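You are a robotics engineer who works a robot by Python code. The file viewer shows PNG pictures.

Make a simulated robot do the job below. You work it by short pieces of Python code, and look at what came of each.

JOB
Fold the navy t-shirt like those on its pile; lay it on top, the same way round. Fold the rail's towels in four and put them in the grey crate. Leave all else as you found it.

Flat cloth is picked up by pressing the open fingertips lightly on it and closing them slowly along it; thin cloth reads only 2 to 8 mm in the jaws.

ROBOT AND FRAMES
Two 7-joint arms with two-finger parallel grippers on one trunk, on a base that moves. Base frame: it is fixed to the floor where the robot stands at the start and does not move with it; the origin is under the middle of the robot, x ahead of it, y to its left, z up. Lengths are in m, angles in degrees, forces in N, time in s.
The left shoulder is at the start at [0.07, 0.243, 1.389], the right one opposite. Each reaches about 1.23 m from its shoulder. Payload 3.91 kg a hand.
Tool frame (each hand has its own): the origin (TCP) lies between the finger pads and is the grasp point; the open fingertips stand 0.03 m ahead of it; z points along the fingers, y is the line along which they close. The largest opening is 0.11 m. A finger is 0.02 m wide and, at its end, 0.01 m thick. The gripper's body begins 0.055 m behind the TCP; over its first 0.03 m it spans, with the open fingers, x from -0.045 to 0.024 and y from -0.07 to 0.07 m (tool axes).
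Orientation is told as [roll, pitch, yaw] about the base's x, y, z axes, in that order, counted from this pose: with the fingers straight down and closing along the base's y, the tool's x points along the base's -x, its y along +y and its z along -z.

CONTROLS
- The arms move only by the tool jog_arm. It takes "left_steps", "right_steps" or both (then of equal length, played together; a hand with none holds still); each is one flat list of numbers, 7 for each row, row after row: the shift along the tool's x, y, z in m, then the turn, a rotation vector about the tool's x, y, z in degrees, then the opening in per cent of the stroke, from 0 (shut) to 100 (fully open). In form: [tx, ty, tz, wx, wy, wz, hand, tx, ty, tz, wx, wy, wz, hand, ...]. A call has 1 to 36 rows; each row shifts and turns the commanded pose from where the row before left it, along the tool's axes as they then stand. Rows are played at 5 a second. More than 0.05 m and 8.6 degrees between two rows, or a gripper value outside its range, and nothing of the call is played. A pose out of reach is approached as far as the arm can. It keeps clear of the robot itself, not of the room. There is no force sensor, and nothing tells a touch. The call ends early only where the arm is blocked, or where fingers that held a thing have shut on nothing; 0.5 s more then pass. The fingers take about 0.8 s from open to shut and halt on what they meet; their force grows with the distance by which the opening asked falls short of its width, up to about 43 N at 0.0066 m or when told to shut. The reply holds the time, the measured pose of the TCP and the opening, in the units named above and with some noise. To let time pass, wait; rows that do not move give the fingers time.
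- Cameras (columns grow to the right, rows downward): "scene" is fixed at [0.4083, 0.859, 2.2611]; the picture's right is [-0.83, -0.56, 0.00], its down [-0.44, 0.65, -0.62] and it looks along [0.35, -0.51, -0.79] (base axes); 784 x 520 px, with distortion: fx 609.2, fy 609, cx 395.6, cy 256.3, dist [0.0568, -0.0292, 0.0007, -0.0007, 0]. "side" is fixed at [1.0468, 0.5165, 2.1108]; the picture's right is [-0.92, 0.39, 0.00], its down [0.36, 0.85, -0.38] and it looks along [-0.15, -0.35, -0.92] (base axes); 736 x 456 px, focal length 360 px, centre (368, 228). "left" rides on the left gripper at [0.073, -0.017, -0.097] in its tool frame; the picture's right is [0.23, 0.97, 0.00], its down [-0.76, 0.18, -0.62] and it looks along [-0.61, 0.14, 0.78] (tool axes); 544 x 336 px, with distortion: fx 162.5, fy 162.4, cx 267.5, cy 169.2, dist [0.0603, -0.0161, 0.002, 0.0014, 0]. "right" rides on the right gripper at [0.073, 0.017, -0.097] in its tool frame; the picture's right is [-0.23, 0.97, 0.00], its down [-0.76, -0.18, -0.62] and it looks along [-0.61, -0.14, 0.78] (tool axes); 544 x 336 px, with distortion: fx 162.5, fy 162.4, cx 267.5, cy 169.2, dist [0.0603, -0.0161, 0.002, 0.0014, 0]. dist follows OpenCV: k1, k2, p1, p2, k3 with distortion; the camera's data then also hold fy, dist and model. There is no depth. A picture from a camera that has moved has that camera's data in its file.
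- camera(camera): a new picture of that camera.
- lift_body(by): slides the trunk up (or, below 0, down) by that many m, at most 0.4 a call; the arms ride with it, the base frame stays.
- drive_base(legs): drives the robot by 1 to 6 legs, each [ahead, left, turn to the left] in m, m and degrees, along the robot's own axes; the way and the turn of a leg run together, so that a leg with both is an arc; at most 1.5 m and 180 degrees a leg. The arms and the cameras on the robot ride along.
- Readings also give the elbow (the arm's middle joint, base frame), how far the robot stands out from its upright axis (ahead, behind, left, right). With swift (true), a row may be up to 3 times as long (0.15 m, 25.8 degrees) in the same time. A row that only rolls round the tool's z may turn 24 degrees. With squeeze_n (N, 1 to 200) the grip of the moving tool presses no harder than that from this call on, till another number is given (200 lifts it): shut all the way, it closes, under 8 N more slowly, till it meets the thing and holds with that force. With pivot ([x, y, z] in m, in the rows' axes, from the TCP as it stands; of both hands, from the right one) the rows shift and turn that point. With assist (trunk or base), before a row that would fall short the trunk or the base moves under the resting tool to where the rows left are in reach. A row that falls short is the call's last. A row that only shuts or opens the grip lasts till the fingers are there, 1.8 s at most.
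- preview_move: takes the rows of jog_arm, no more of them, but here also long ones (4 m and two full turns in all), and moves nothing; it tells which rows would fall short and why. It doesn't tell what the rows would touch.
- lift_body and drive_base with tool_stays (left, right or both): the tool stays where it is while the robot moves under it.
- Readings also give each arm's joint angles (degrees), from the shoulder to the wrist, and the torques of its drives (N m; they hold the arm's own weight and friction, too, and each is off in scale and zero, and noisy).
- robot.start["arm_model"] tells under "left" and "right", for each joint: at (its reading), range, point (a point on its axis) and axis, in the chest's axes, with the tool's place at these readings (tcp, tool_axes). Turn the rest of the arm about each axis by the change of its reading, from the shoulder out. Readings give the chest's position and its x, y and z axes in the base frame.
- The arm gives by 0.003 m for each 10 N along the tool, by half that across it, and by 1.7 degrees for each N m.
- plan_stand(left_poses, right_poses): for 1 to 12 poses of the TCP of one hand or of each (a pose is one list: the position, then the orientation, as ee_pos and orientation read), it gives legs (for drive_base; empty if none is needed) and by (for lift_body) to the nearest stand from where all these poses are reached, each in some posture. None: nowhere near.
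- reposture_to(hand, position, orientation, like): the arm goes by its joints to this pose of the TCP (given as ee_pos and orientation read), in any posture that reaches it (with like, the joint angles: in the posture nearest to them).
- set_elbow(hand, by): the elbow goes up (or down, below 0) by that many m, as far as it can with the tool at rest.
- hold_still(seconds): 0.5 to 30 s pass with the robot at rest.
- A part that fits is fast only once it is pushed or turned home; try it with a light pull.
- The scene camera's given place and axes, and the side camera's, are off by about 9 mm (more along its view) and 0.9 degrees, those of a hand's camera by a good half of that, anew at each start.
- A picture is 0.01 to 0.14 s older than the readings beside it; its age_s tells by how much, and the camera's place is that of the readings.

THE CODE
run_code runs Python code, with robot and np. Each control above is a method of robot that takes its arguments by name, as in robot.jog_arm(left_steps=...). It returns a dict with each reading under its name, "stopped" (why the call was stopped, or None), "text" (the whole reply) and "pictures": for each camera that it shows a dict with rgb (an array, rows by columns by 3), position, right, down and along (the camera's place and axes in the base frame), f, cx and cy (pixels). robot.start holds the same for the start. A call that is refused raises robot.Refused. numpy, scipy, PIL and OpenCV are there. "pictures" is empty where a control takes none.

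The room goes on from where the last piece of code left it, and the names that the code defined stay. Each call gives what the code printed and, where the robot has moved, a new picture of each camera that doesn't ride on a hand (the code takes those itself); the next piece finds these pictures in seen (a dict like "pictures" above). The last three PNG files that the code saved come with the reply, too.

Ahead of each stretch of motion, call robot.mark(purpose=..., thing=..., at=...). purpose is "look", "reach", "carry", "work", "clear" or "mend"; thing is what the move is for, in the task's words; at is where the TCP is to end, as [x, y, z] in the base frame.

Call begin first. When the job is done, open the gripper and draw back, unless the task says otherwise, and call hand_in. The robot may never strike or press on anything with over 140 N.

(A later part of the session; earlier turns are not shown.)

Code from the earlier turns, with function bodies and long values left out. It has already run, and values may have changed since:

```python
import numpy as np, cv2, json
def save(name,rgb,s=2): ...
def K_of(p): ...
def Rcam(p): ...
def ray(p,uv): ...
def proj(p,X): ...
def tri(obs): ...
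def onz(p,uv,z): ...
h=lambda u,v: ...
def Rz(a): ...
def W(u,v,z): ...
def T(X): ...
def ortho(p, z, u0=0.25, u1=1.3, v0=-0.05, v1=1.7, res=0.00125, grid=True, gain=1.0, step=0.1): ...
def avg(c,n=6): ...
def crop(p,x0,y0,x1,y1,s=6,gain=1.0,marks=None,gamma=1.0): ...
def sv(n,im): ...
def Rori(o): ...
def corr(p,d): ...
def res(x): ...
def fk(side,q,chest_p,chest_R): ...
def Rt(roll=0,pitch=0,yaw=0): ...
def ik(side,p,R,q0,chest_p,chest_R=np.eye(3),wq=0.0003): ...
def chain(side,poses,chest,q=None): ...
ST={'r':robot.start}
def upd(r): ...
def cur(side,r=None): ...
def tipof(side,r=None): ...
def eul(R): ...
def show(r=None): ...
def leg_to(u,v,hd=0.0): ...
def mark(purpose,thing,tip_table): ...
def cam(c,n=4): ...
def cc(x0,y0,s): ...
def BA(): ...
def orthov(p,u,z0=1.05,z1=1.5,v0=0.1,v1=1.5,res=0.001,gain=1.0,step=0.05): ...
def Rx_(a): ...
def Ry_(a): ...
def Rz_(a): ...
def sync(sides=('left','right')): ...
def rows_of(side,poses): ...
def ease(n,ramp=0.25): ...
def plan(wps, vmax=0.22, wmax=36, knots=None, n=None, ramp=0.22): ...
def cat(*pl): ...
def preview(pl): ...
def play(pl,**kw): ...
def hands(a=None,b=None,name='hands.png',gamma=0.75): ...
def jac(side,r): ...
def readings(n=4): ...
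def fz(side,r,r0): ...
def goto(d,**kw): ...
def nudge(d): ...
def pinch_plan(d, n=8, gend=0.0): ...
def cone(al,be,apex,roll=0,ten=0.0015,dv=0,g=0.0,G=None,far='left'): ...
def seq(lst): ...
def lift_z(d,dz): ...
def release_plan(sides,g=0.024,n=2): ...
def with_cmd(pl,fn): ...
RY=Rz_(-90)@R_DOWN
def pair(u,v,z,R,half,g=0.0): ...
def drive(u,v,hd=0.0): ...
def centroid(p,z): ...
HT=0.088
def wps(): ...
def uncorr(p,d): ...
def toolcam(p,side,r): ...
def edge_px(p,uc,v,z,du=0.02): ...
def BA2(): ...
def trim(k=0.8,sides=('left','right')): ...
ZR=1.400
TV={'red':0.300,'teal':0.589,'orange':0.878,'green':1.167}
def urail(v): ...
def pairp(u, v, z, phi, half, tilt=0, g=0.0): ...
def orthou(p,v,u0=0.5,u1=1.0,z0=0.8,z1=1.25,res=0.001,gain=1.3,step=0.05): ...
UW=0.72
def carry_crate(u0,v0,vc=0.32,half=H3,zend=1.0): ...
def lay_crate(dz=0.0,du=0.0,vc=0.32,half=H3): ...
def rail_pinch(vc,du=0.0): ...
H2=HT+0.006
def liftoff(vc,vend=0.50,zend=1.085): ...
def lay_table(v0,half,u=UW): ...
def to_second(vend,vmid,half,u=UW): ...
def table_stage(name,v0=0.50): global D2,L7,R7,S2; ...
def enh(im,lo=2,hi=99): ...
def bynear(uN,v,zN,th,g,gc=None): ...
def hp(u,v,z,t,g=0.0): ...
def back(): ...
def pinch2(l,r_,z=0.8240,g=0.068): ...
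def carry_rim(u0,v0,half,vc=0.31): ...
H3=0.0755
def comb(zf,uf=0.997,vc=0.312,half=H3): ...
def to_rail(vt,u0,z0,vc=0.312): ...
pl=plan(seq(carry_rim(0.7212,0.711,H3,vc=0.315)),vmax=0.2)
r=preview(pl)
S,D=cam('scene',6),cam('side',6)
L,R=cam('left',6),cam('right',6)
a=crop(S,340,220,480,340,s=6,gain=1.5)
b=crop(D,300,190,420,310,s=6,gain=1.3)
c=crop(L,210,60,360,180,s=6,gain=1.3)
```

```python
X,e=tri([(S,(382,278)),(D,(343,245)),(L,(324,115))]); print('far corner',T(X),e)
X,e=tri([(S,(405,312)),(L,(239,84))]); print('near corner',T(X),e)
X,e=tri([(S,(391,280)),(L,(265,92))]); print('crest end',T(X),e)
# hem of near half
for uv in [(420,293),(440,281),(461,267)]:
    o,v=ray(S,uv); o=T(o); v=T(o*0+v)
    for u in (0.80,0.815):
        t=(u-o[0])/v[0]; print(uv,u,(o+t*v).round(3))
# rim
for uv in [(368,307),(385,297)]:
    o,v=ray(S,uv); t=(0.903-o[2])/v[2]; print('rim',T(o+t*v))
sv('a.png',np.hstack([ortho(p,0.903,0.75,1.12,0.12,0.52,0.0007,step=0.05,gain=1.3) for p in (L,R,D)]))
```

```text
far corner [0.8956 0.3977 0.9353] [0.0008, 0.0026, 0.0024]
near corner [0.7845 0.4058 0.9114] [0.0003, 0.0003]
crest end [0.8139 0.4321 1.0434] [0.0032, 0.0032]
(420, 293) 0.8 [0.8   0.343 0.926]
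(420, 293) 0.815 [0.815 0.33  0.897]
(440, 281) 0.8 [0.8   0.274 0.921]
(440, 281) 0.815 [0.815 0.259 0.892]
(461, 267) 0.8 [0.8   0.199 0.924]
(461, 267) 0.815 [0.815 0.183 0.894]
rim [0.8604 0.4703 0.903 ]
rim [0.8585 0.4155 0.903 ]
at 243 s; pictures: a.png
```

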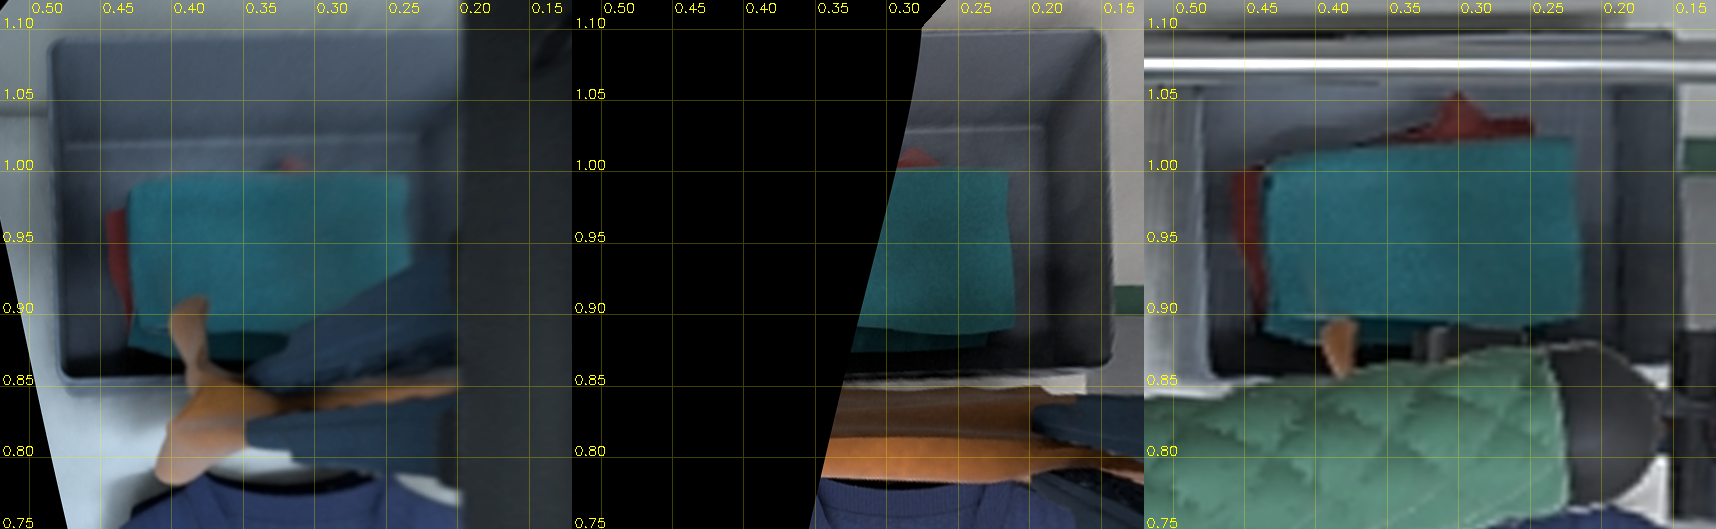

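```python
p=pairp(0.815,0.315,1.0,0,H3,30)
print(p)
pl=plan(seq([pairp(0.812,0.318,1.002,0,H3,20),pairp(0.812,0.32,0.992,0,H3,32)]),vmax=0.11)
r=preview(pl); print(len(pl['left']))
```

```text
{'left': (array([0.815 , 0.3905, 1.    ]), array([[-0.   ,  0.866, -0.5  ],
       [ 1.   ,  0.   ,  0.   ],
       [ 0.   , -0.5  , -0.866]]), 0.0), 'right': (array([0.815 , 0.2395, 1.    ]), array([[-0.   ,  0.866, -0.5  ],
       [ 1.   ,  0.   ,  0.   ],
       [ 0.   , -0.5  , -0.866]]), 0.0)}
every row is in reach
5
at 243 s; pictures: scene, side
```

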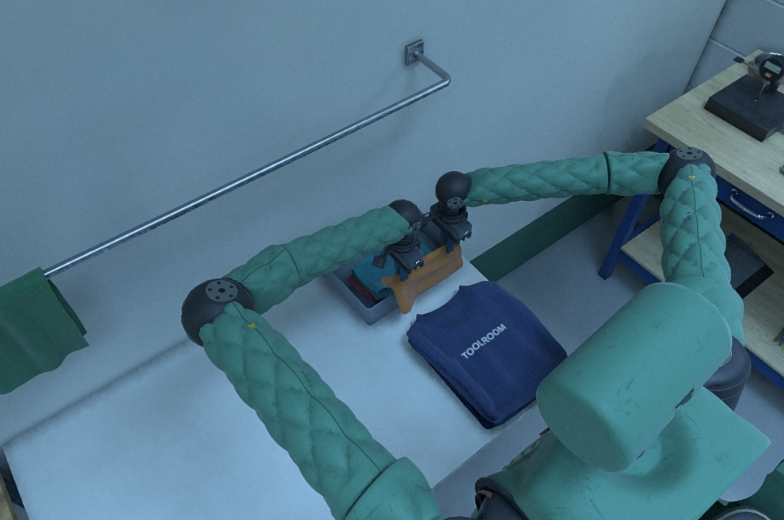

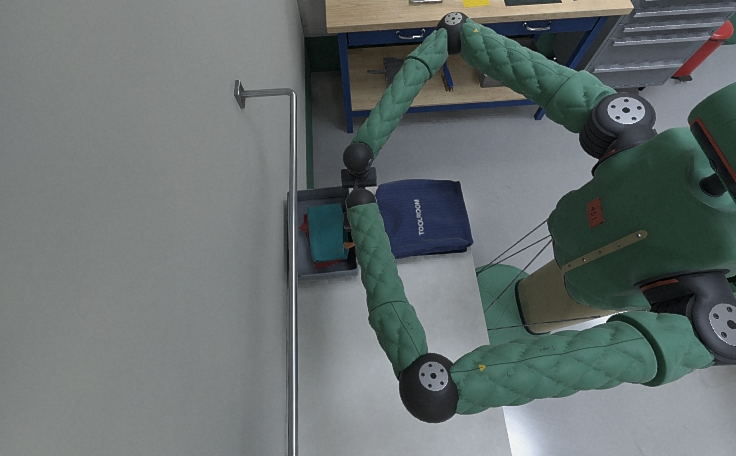

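```python
pl=plan(seq([pairp(0.815,0.318,1.010,0,H3,18),pairp(0.810,0.320,1.002,0,H3,32)]),vmax=0.11,wmax=28)
r=preview(pl)
if 'every row' in r['text']:
    mark('carry','orange towel',(0.997,0.315,0.915))
    play(pl)
    S,D=cam('scene',4),cam('side',4)
    L,R=cam('left'),cam('right'); hands(L,R)
    a=crop(S,340,220,480,340,s=6,gain=1.5); c=crop(L,210,60,360,180,s=6,gain=1.3)
    sv('a.png',np.hstack([a,c]))
```

```text
every row is in reach
left tip [0.8095 0.393  1.0025] err mm [-0.5 -2.5  0.5] rot err 0.1 grip 0.0082 elbow [0.71 0.84 1.33]
right tip [0.8096 0.2428 1.0017] err mm [-0.4 -1.7 -0.3] rot err 0.2 grip 0.0097 elbow [ 0.54 -0.07  1.3 ]
at 246 s; pictures: scene, side, hands.png, a.png
```

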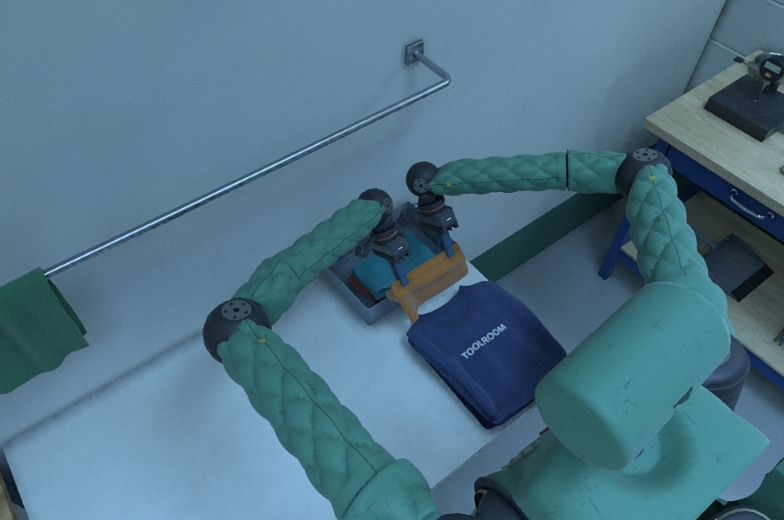

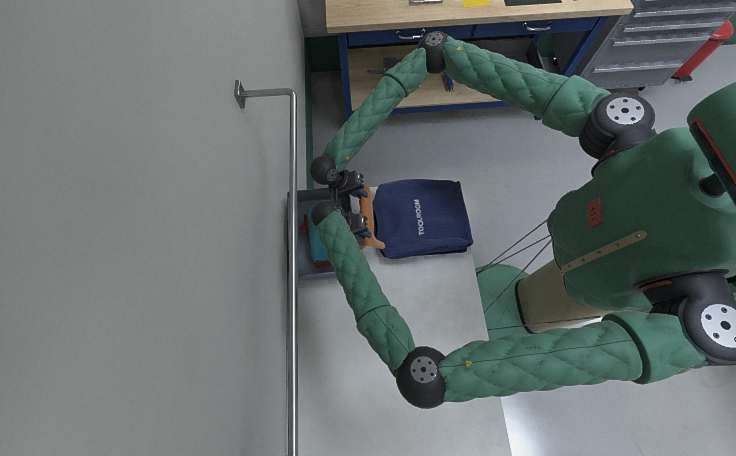

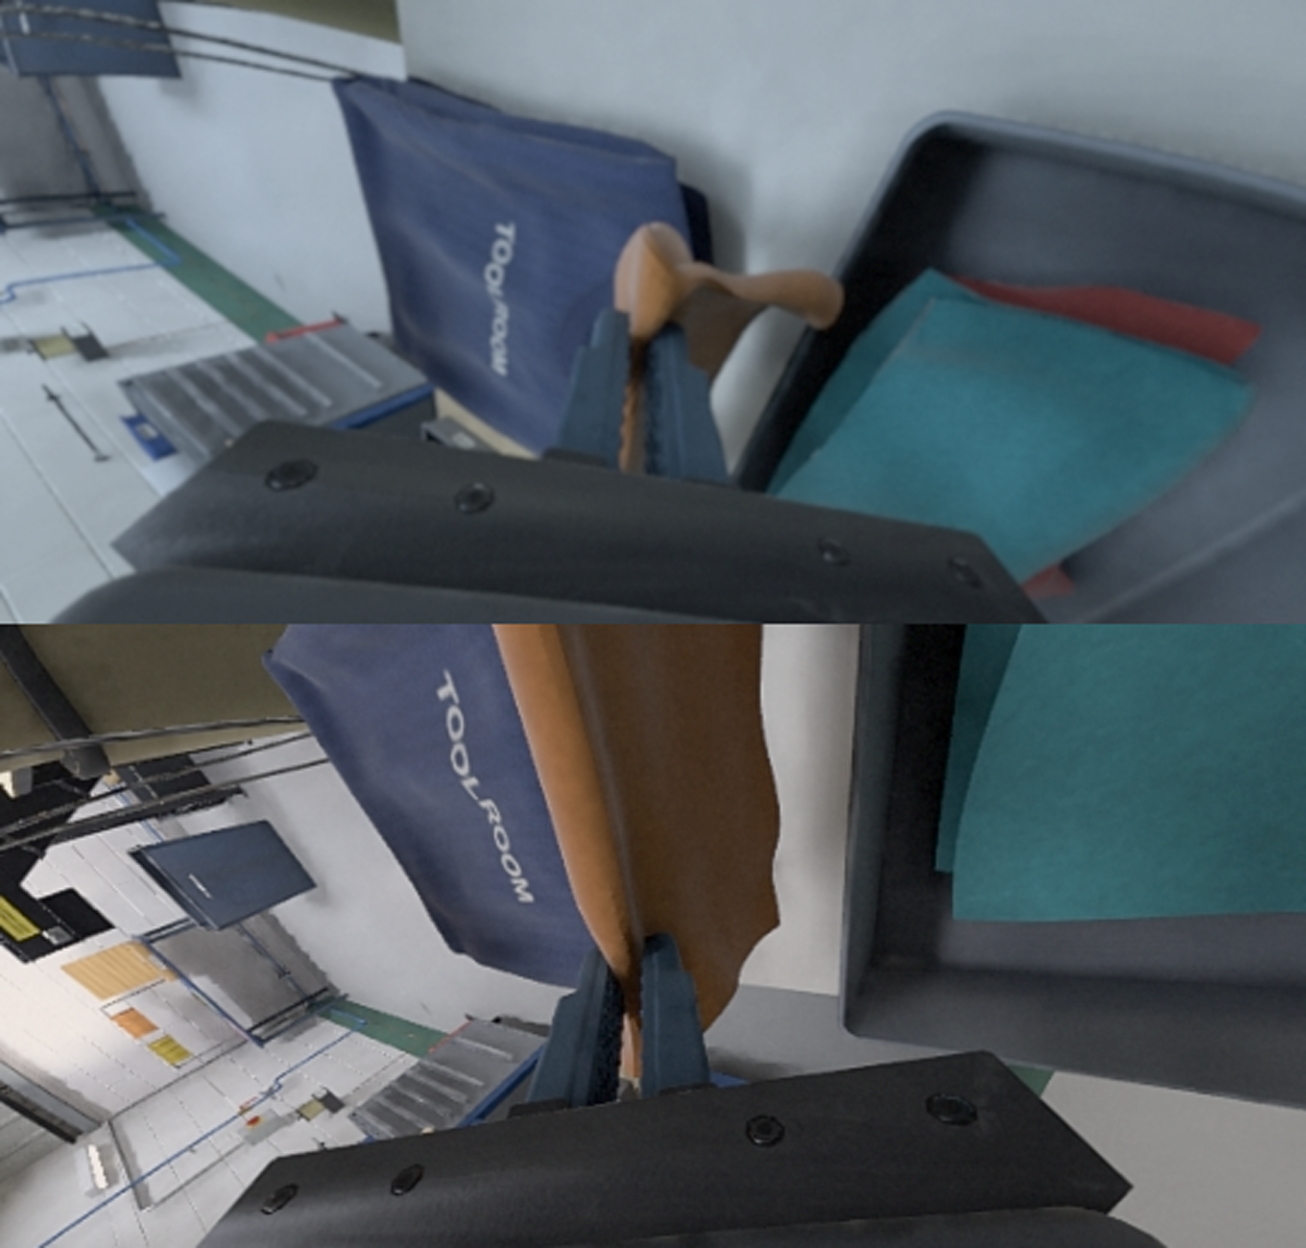

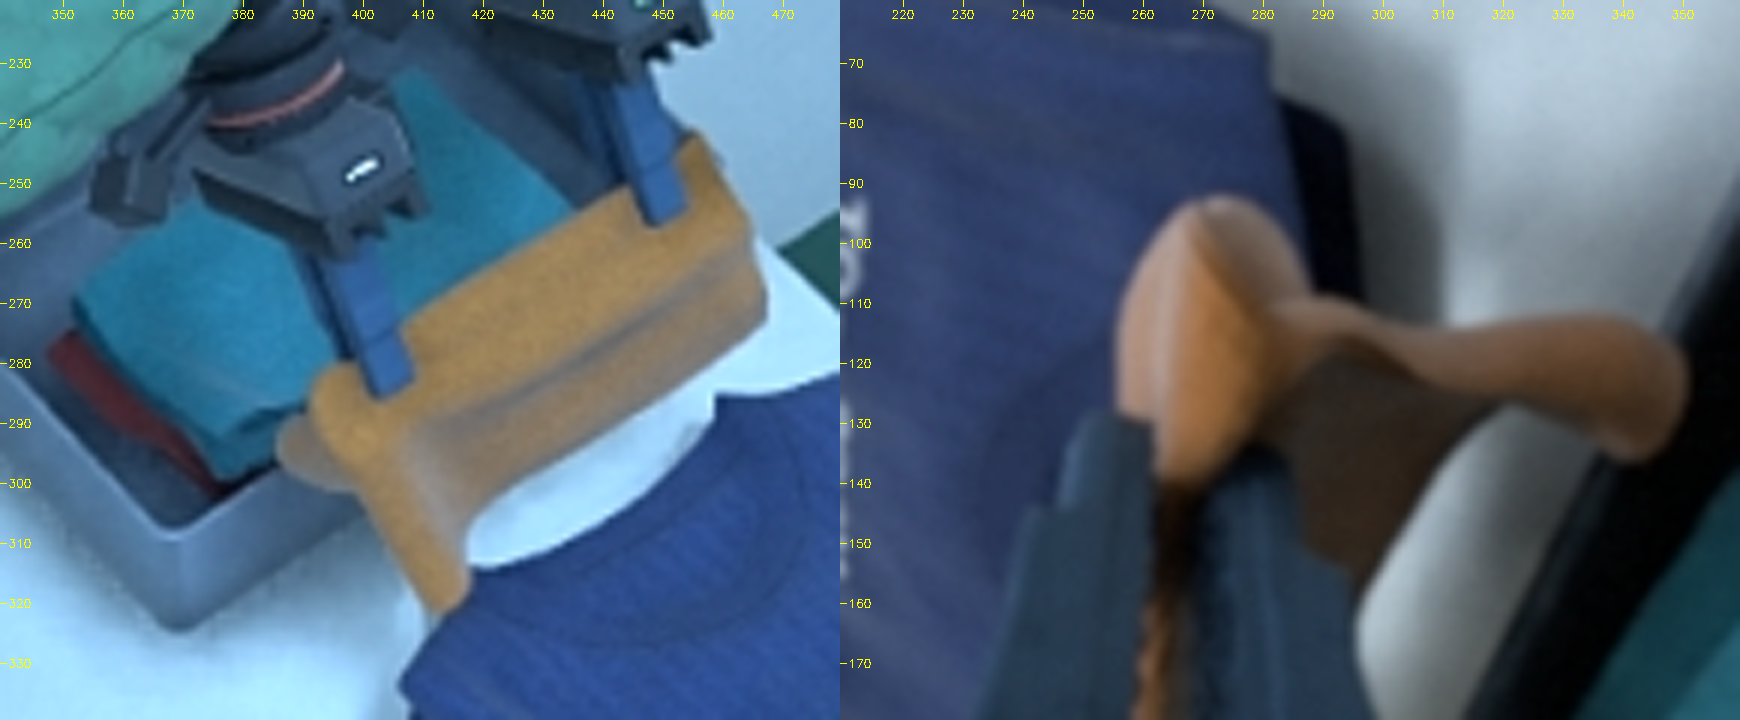

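```python
X,e=tri([(S,(386,294)),(L,(350,122))]); print('far corner',T(X),e)
X,e=tri([(S,(413,321)),(L,(274,94))]); print('near corner',T(X),e)
sv('a.png',np.hstack([ortho(p,0.903,0.70,1.0,0.12,0.52,0.0007,step=0.05,gain=1.3) for p in (L,R,D)]))
```

```text
far corner [0.8612 0.4108 0.9095] [0.0006, 0.0006]
near corner [0.7549 0.4044 0.9014] [0.0023, 0.0023]
at 246 s; pictures: a.png
```

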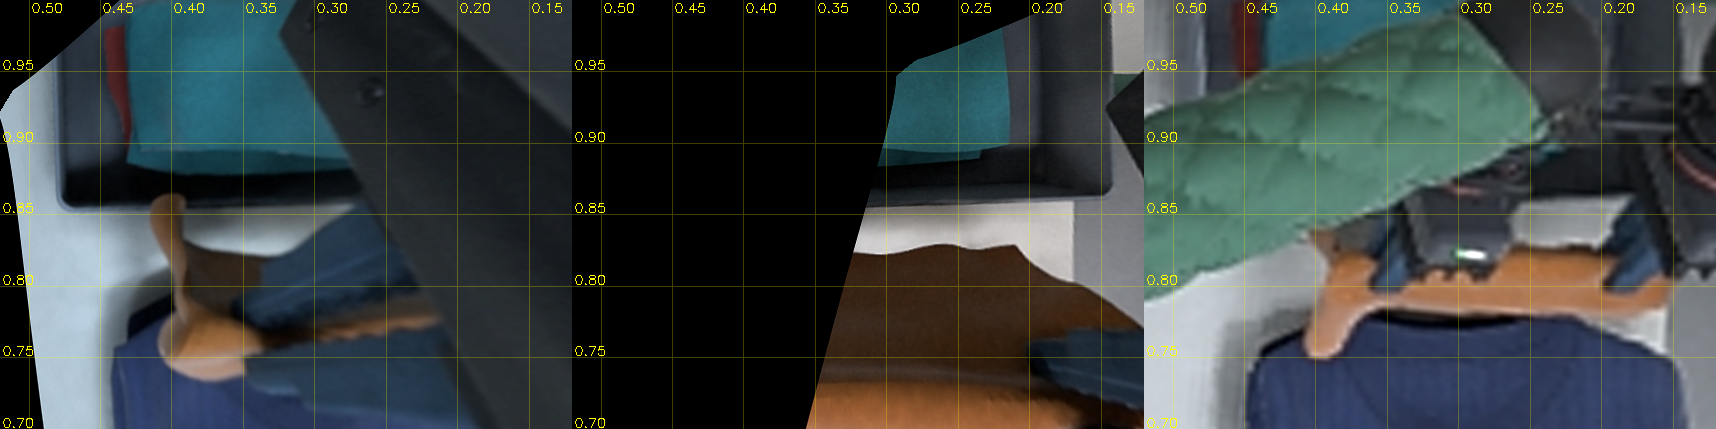

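```python
path=[(0.799,0.330,0.992,32),(0.803,0.335,0.980,32),(0.830,0.330,0.970,30),(0.868,0.322,0.955,26),(0.91,0.316,0.936,20),(0.955,0.313,0.910,15),(0.996,0.313,0.886,13)]
pl=plan(seq([pairp(u,v,z,0,H3,t) for u,v,z,t in path]),vmax=0.10)
r=preview(pl)
if 'every row' in r['text']:
    mark('carry','orange towel',(1.003,0.313,0.915))
    play(pl)
    S,D=cam('scene',4),cam('side',4)
    L,R=cam('left'),cam('right'); hands(L,R)
    sv('a.png',np.hstack([ortho(p,0.88,0.82,1.12,0.12,0.52,0.0008,step=0.05,gain=1.3) for p in (S,D,L,R)]))
```

```text
every row is in reach
left tip [0.9952 0.3858 0.8862] err mm [-0.8 -2.7  0.2] rot err 0.6 grip 0.0082 elbow [0.7  0.73 1.27]
right tip [0.9957 0.2355 0.8858] err mm [-0.3 -2.  -0.2] rot err 0.4 grip 0.0097 elbow [0.61 0.02 1.26]
at 249 s; pictures: scene, side, hands.png, a.png
```

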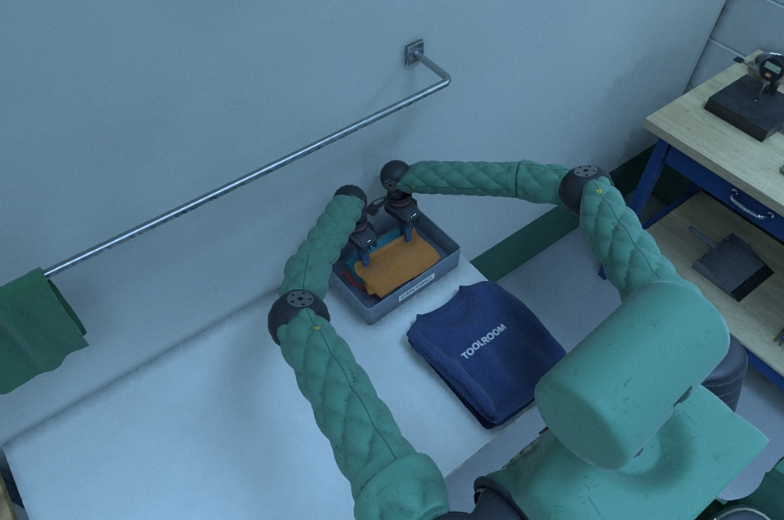

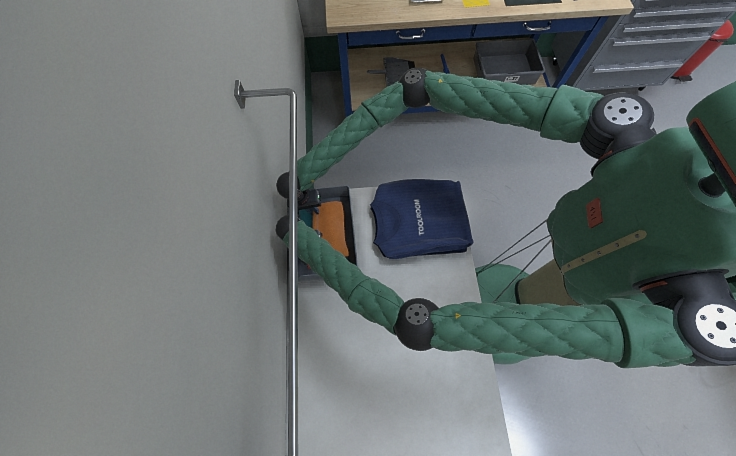

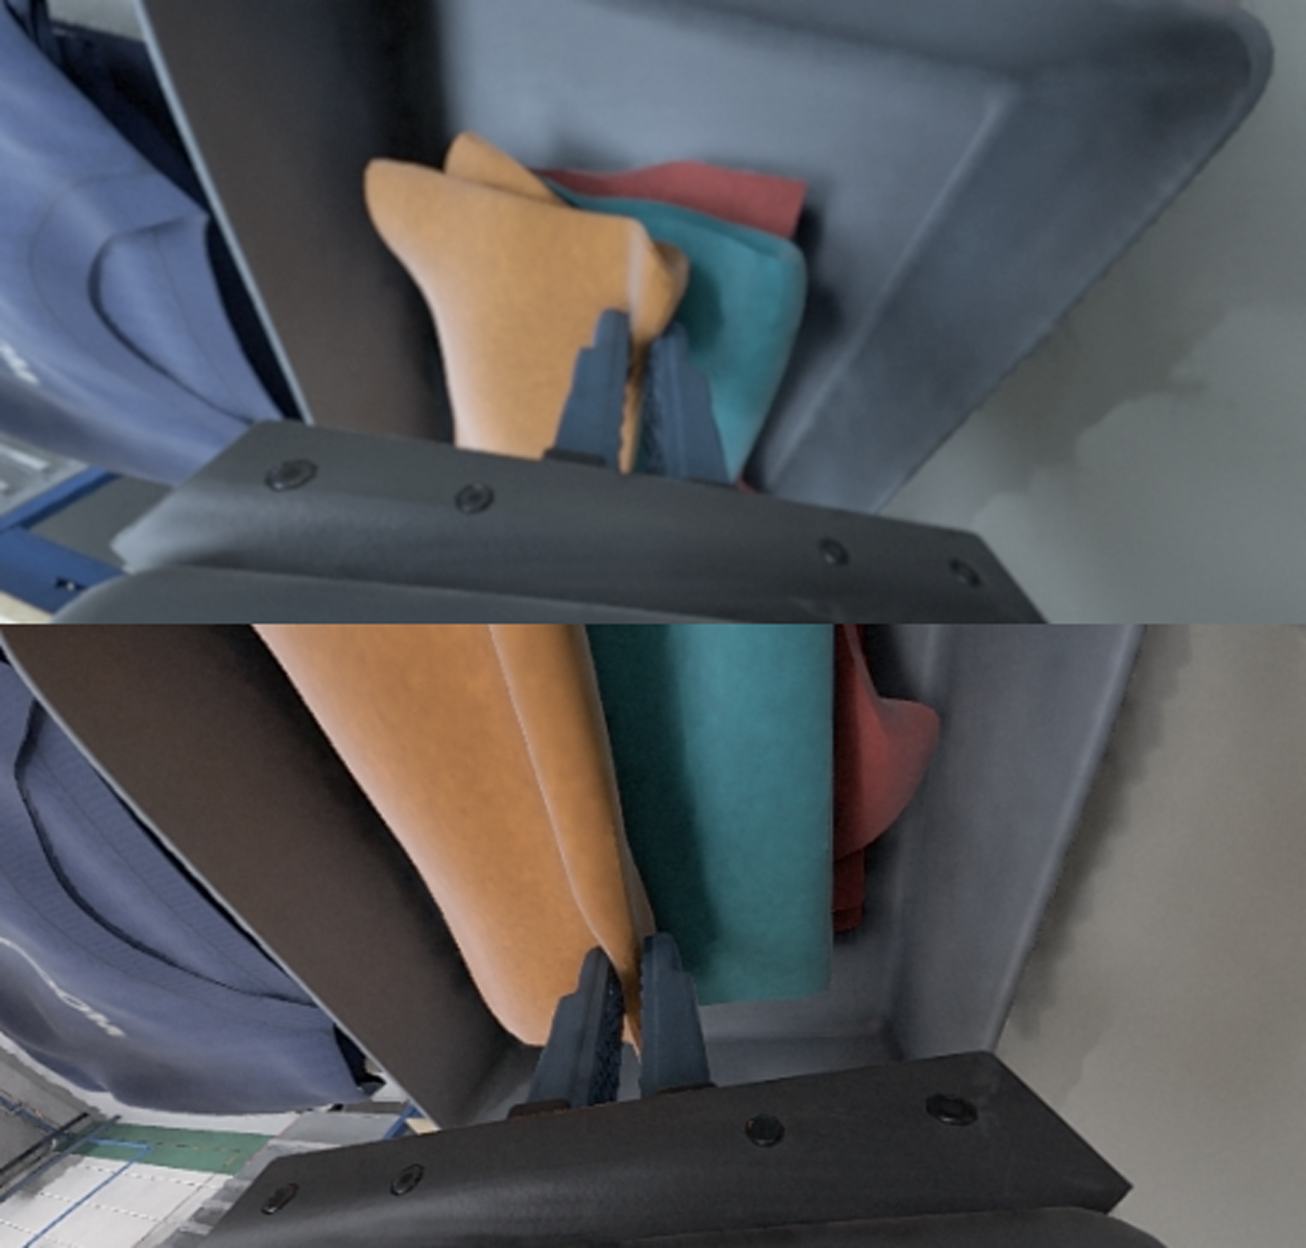

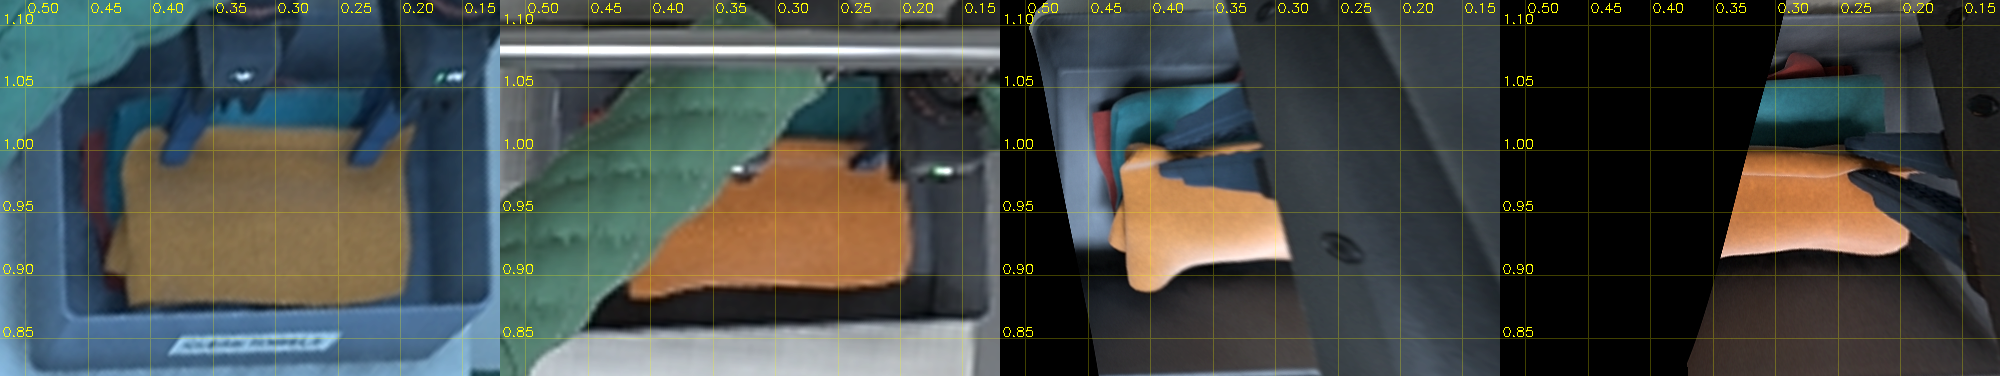

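```python
DV=0.312
vt=TV['green']-DV
p1=release_plan(['left','right'],g=0.028,n=3)
pl=with_cmd(p1,lambda:to_rail(vt,0.996,0.886,vc=0.313))
r=preview(pl)
if 'every row' in r['text']:
    k=7
    mark('clear','orange towel',(0.99,0.32,0.98))
    play({s:pl[s][:3] for s in pl})
    mark('reach','green towel',(urail(TV['green']),TV['green'],1.485))
    play({s:pl[s][3:] for s in pl})
    S,D=cam('scene',4),cam('side',4)
    sv('a.png',np.hstack([ortho(p,0.88,0.82,1.12,0.12,0.52,0.0006,step=0.05,gain=1.3) for p in (S,D)]))
    print(robot.start.keys()); print(ST['r']['text'])
```

```text
every row is in reach
left tip [0.9959 0.3861 0.8859] err mm [-0.1 -2.4 -0.1] rot err 0.1 grip 0.0281 elbow [0.7  0.73 1.28]
right tip [0.9956 0.2369 0.8859] err mm [-0.4 -0.6 -0.1] rot err 0.3 grip 0.0277 elbow [0.61 0.02 1.26]
left tip [0.9795 0.9426 1.4545] err mm [ 0.3 -0.4 -0.5] rot err 0.2 grip 0.0452 elbow [0.53 1.16 1.58]
right tip [0.9799 0.7664 1.4548] err mm [ 0.7 -0.6 -0.2] rot err 0.3 grip 0.0464 elbow [0.68 0.36 1.57]
dict_keys(['stopped', 'text', 'time_s', 'left_ee_pos', 'left_orientation', 'left_grip_width', 'left_joint angles', 'left_joint torques', 'left_elbow', 'right_ee_pos', 'right_orientation', 'right_grip_width', 'right_joint angles', 'right_joint torques', 'right_elbow', 'trunk travel left (down, up)', 'robot x, y, heading', 'stands out', 'chest position', 'chest axes', 'pictures', 'arm_model'])
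time_s: 257.3
left_ee_pos: [1.228, 0.5831, 1.4845]
left_orientation: [-0.1, 0.0, -108.7]
left_grip_width: 0.0452
left_joint angles: [119.5, 46.7, -104.2, 79.0, 107.7, -101.0, -58.3]
left_joint torques: [48.71, -13.03, 17.02, -5.99, 0.24, 0.11, 0.02]
left_elbow: [0.871, 0.936, 1.577]
right_ee_pos: [1.1724, 0.416, 1.4848]
right_orientation: [0.1, -0.2, -108.7]
right_grip_width: 0.0464
right_joint angles: [109.7, -1.6, -88.1, 55.9, -74.8, 101.6, -30.8]
right_joint torques: [53.53, -0.63, 16.78, -4.39, -0.34, 0.07, 0.64]
right_elbow: [0.76, 0.127, 1.573]
left joints allow a turn about the tool's z of: [110.0, -240.0]
right joints allow a turn about the tool's z of: [210.0, -140.0]
trunk travel left (down, up): [-0.834, 0.106]
robot x, y, heading: [0.2739, 0.4967, -18.8]
stands out: [0.93, 0.27, 0.71, 0.31]
chest position: [0.2921, 0.4942, 1.3886]
chest axes: [[0.946, -0.3239, -0.0115], [0.3239, 0.9461, -0.0041], [0.0122, 0.0001, 0.9999]]
at 257 s; pictures: scene, side, a.png
```

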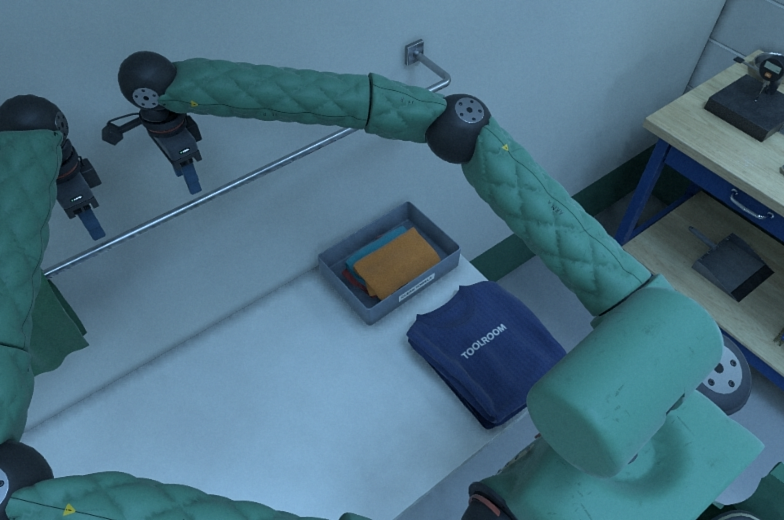

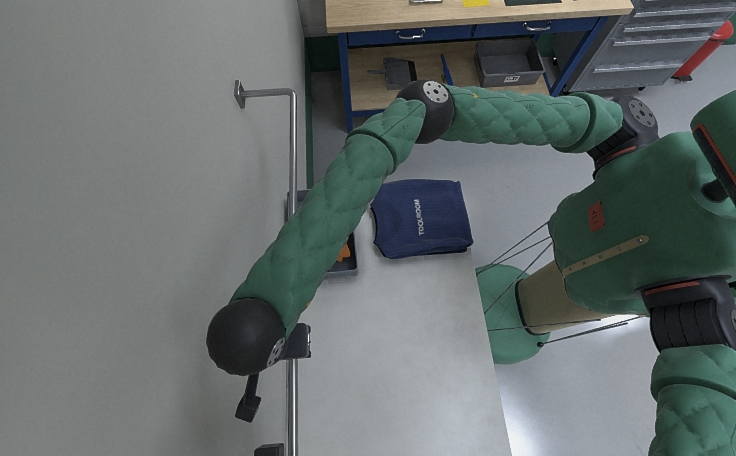

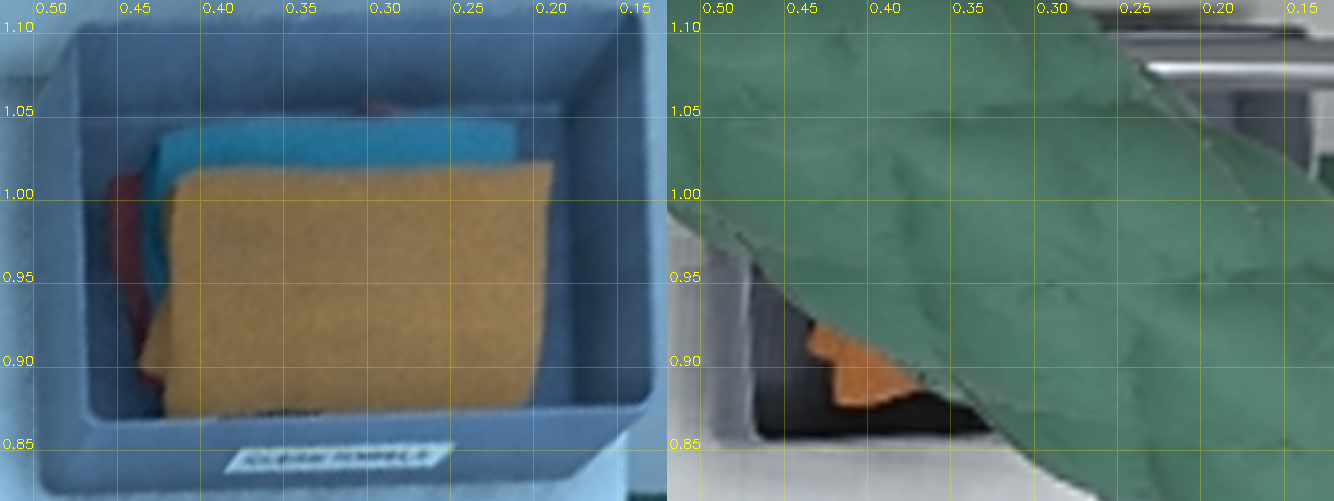

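```python
drive(0.102,0.558+DV,0.0)
L,R=cam('left'),cam('right'); hands(L,R)
sv('a.png',np.hstack([ortho(p,ZR+0.008,0.90,1.06,0.98,1.40,0.0005,step=0.02,gain=1.3) for p in (L,R)]))
print(urail(TV['green']))
```

```text
left tip [0.9791 1.2611 1.4541] eul [ -0.1  -0.1 -89.9] grip 0.0452 q [119.5, 46.7, -104.2, 79.0, 107.7, -101.0, -58.2] tq [48.66, -14.86, 17.49, -5.86, 0.25, 0.03, -0.01] elbow [0.53 1.48 1.58]
right tip [0.9795 1.0847 1.4545] eul [  0.1  -0.3 -90. ] grip 0.0464 q [109.7, -1.6, -88.1, 56.0, -74.8, 101.6, -30.8] tq [52.87, 3.0, 16.68, -4.81, -0.16, -0.06, 0.69] elbow [0.68 0.68 1.57]
t 260.8 base [0.1059 0.8719] -0.1999999999999993 chest [0.1209 0.8769 1.3886]
0.980101
at 261 s; pictures: scene, side, hands.png, a.png
```

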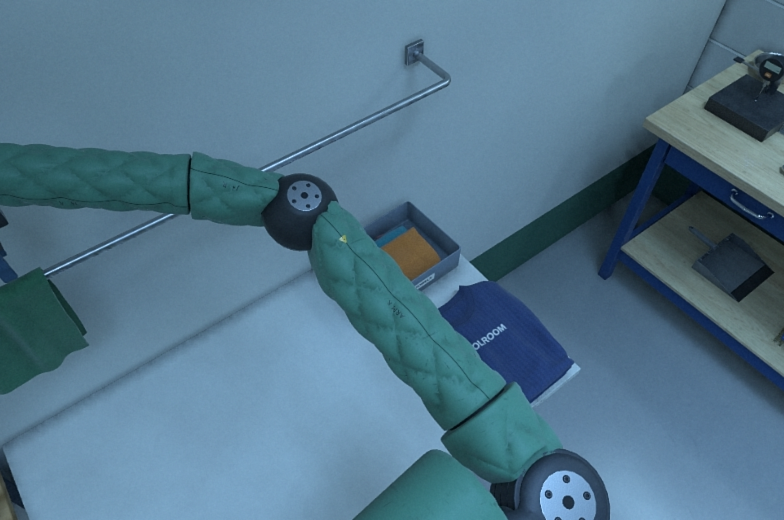

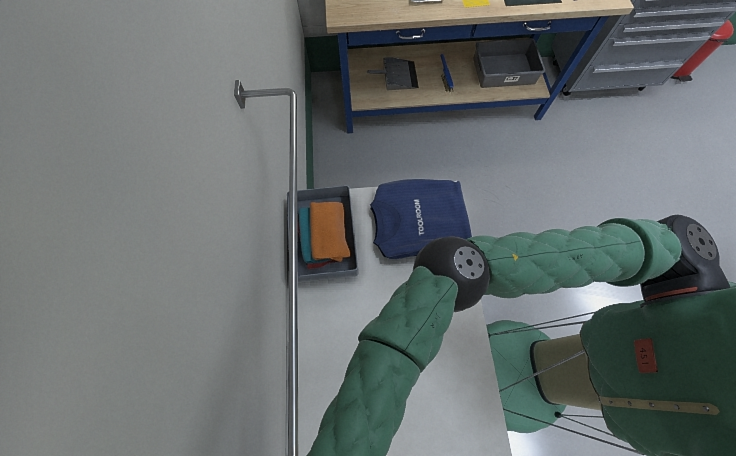

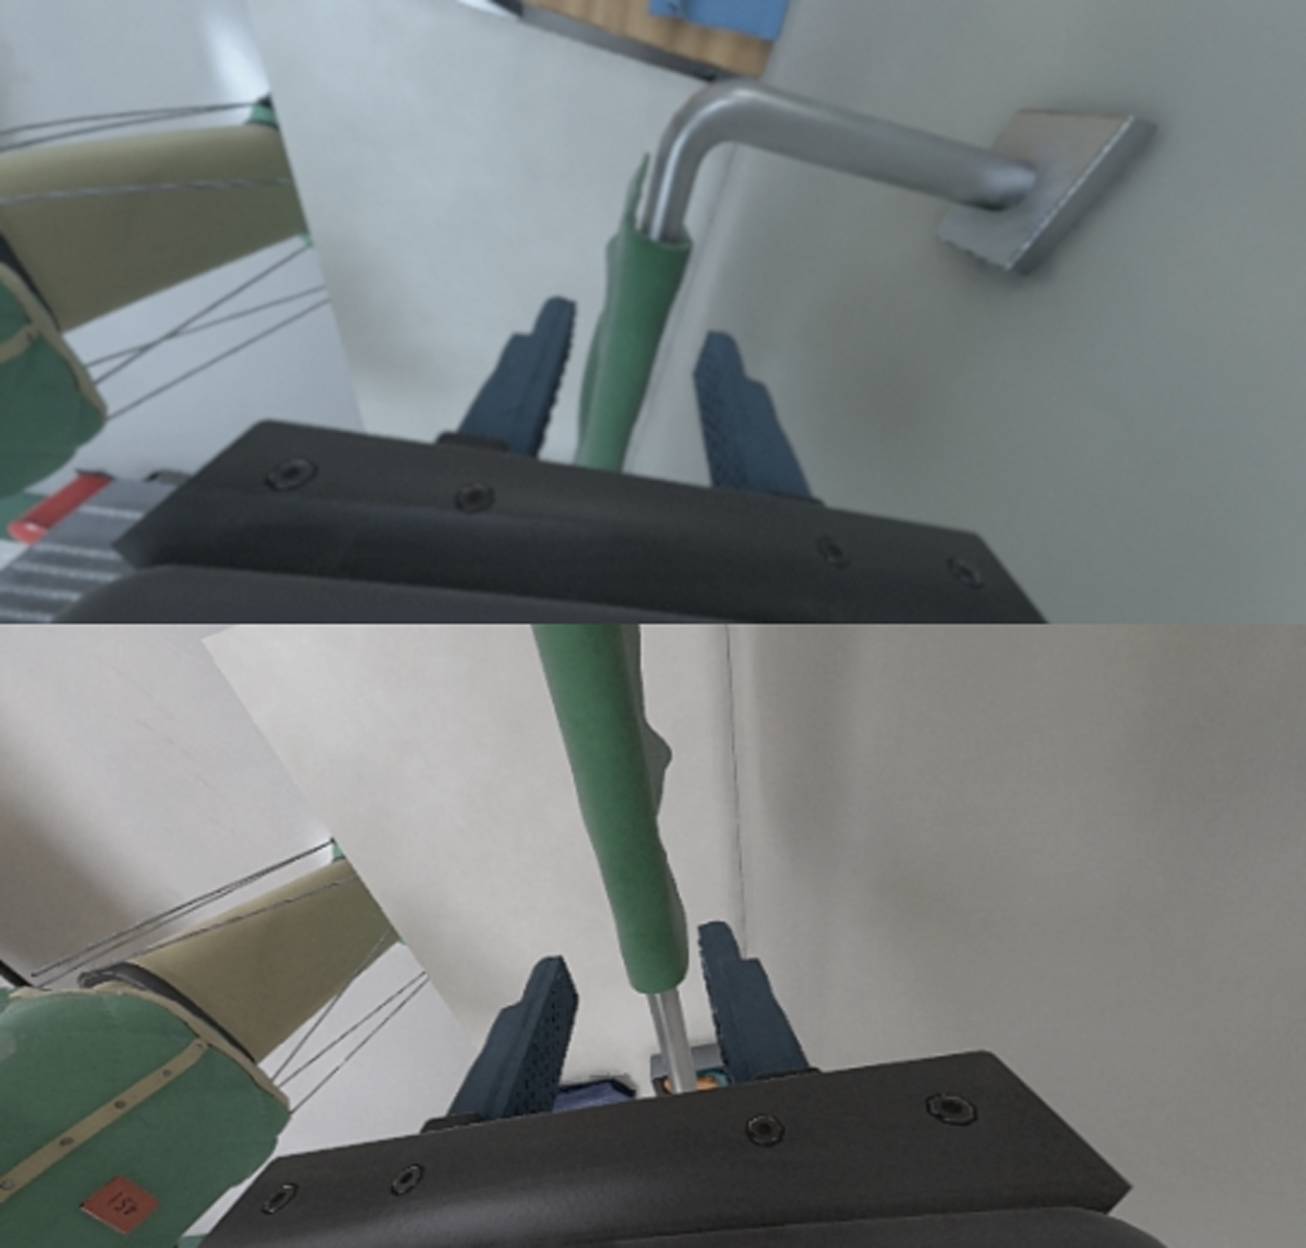

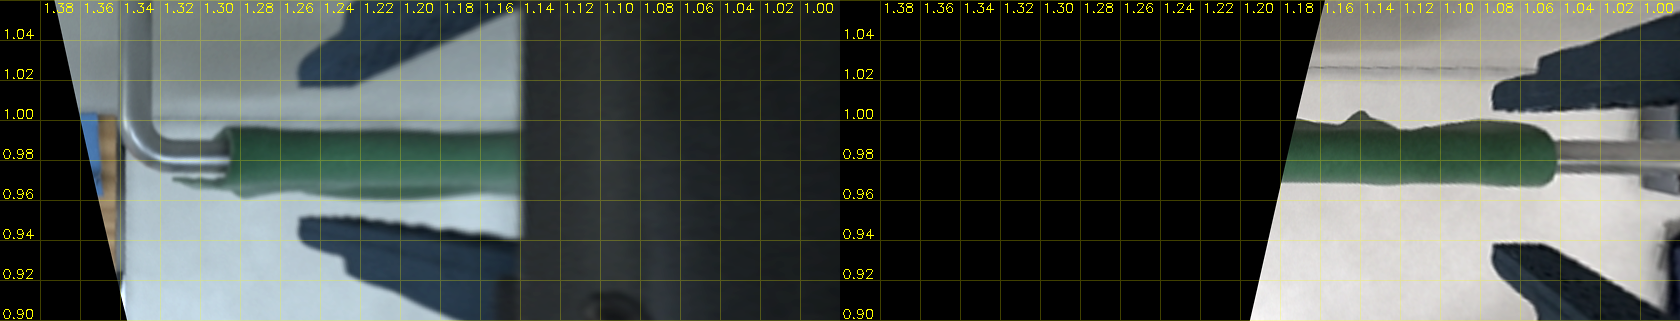

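```python
vc=1.168
pl=rail_pinch(vc,0.0015)
r=preview(pl)
if 'every row' in r['text']:
    mark('reach','green towel',(urail(vc),vc,ZR+0.03))
    play(pl,squeeze_n=12)
    L,R=cam('left'),cam('right'); hands(L,R)
```

```text
every row is in reach
left tip [0.9807 1.2552 1.4142] err mm [-0.9 -0.8  1.7] rot err 0.2 grip 0.0086 elbow [0.53 1.49 1.56]
right tip [0.9805 1.0778 1.4127] err mm [-1.1 -2.2  0.2] rot err 0.1 grip 0.014 elbow [0.69 0.66 1.55]
at 267 s; pictures: scene, side, hands.png
```

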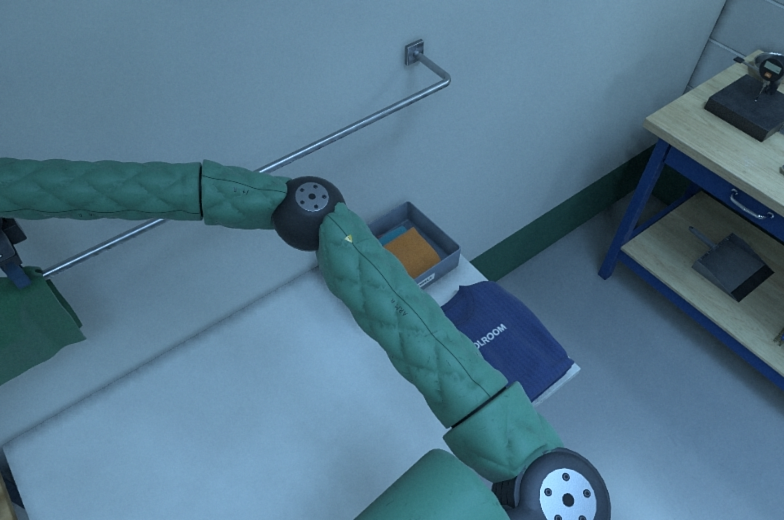

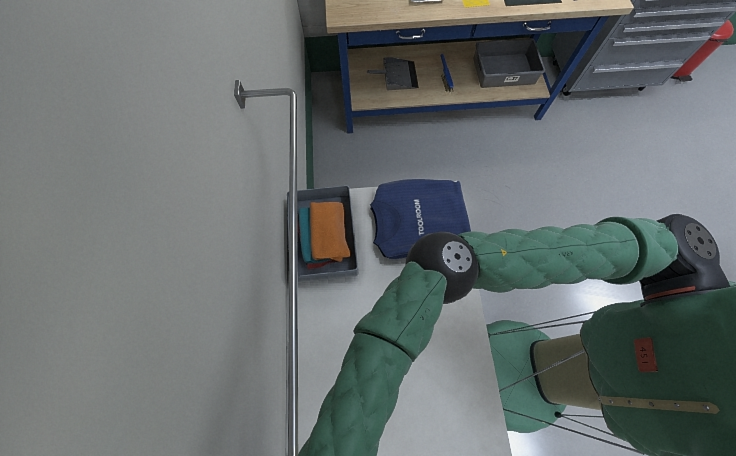

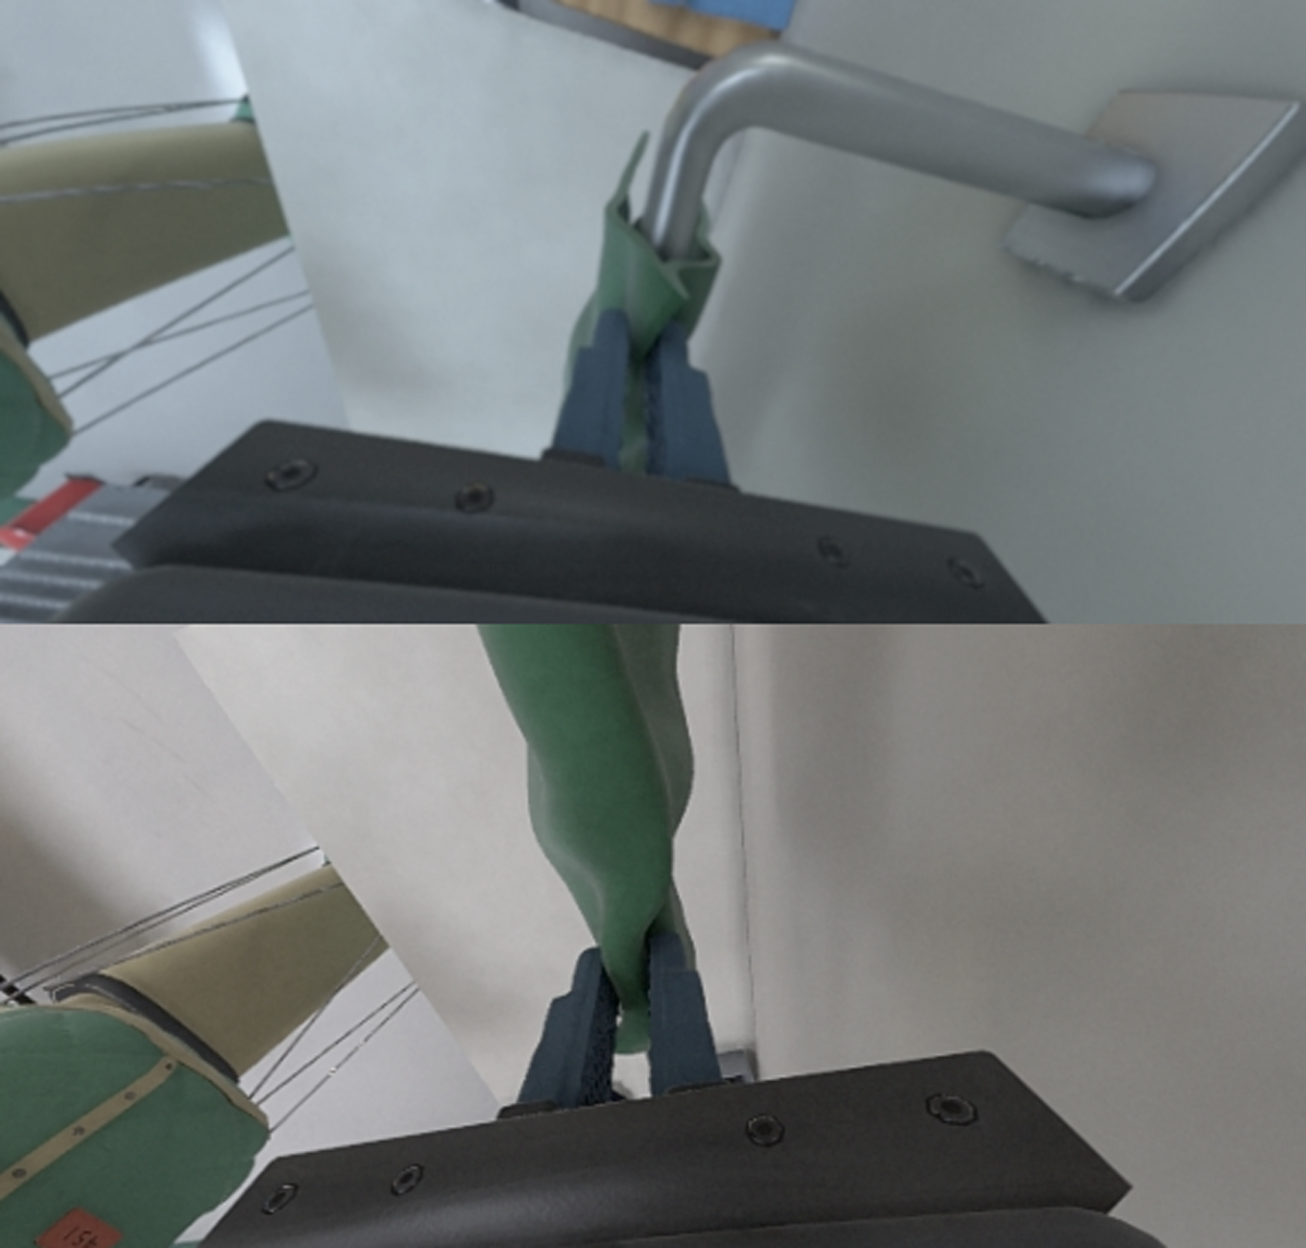

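```python
u=urail(vc)+0.001
p1=seq([pair(u,vc,ZR+z,RY,HT+dh,0.0) for z,dh in [(0.013,0),(0.0135,0),(0.014,0),(0.015,0),(0.017,0),(0.021,0.001),(0.028,0.002)]])
vend=0.50+DV+0.01; zend=1.10
pl=with_cmd(p1,lambda:plan(seq([pairp(0.97,vc,1.48,0,H2),pairp(0.90,vc,1.555,0,H2),pairp(0.79,vc-0.1*(vc-vend),1.54,3,H2),pairp(0.735,(vc+vend)/2,1.36,45,H2),pairp(UW,vend,zend,90,H2)]),vmax=0.21,ramp=0.18))
r=preview(pl)
if 'every row' in r['text']:
    mark('carry','green towel',(UW,0.51,zend+0.03))
    r=play(p1,squeeze_n=200)
    if not r.get('stopped') and 0.003<r['left_grip_width']<0.009 and 0.003<r['right_grip_width']<0.009:
        r=play({s:pl[s][len(p1[s]):] for s in pl})
    L,R=cam('left'),cam('right'); hands(L,R)
```

```text
every row is in reach
left tip [0.9802 1.2561 1.4289] err mm [-0.9 -1.9  0.9] rot err 0.1 grip 0.0047 elbow [0.53 1.48 1.56]
right tip [0.9801 1.0762 1.4281] err mm [-1.  -1.8  0.1] rot err 0.2 grip 0.007 elbow [0.69 0.66 1.56]
left tip [0.6264 0.8218 1.0994] err mm [ 0.4 -0.2 -0.6] rot err 0.4 grip 0.0047 elbow [0.67 1.26 1.56]
right tip [0.8139 0.8195 1.1002] err mm [-0.1 -2.5  0.2] rot err 0.2 grip 0.0051 elbow [0.64 0.35 1.37]
at 277 s; pictures: scene, side, hands.png
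```

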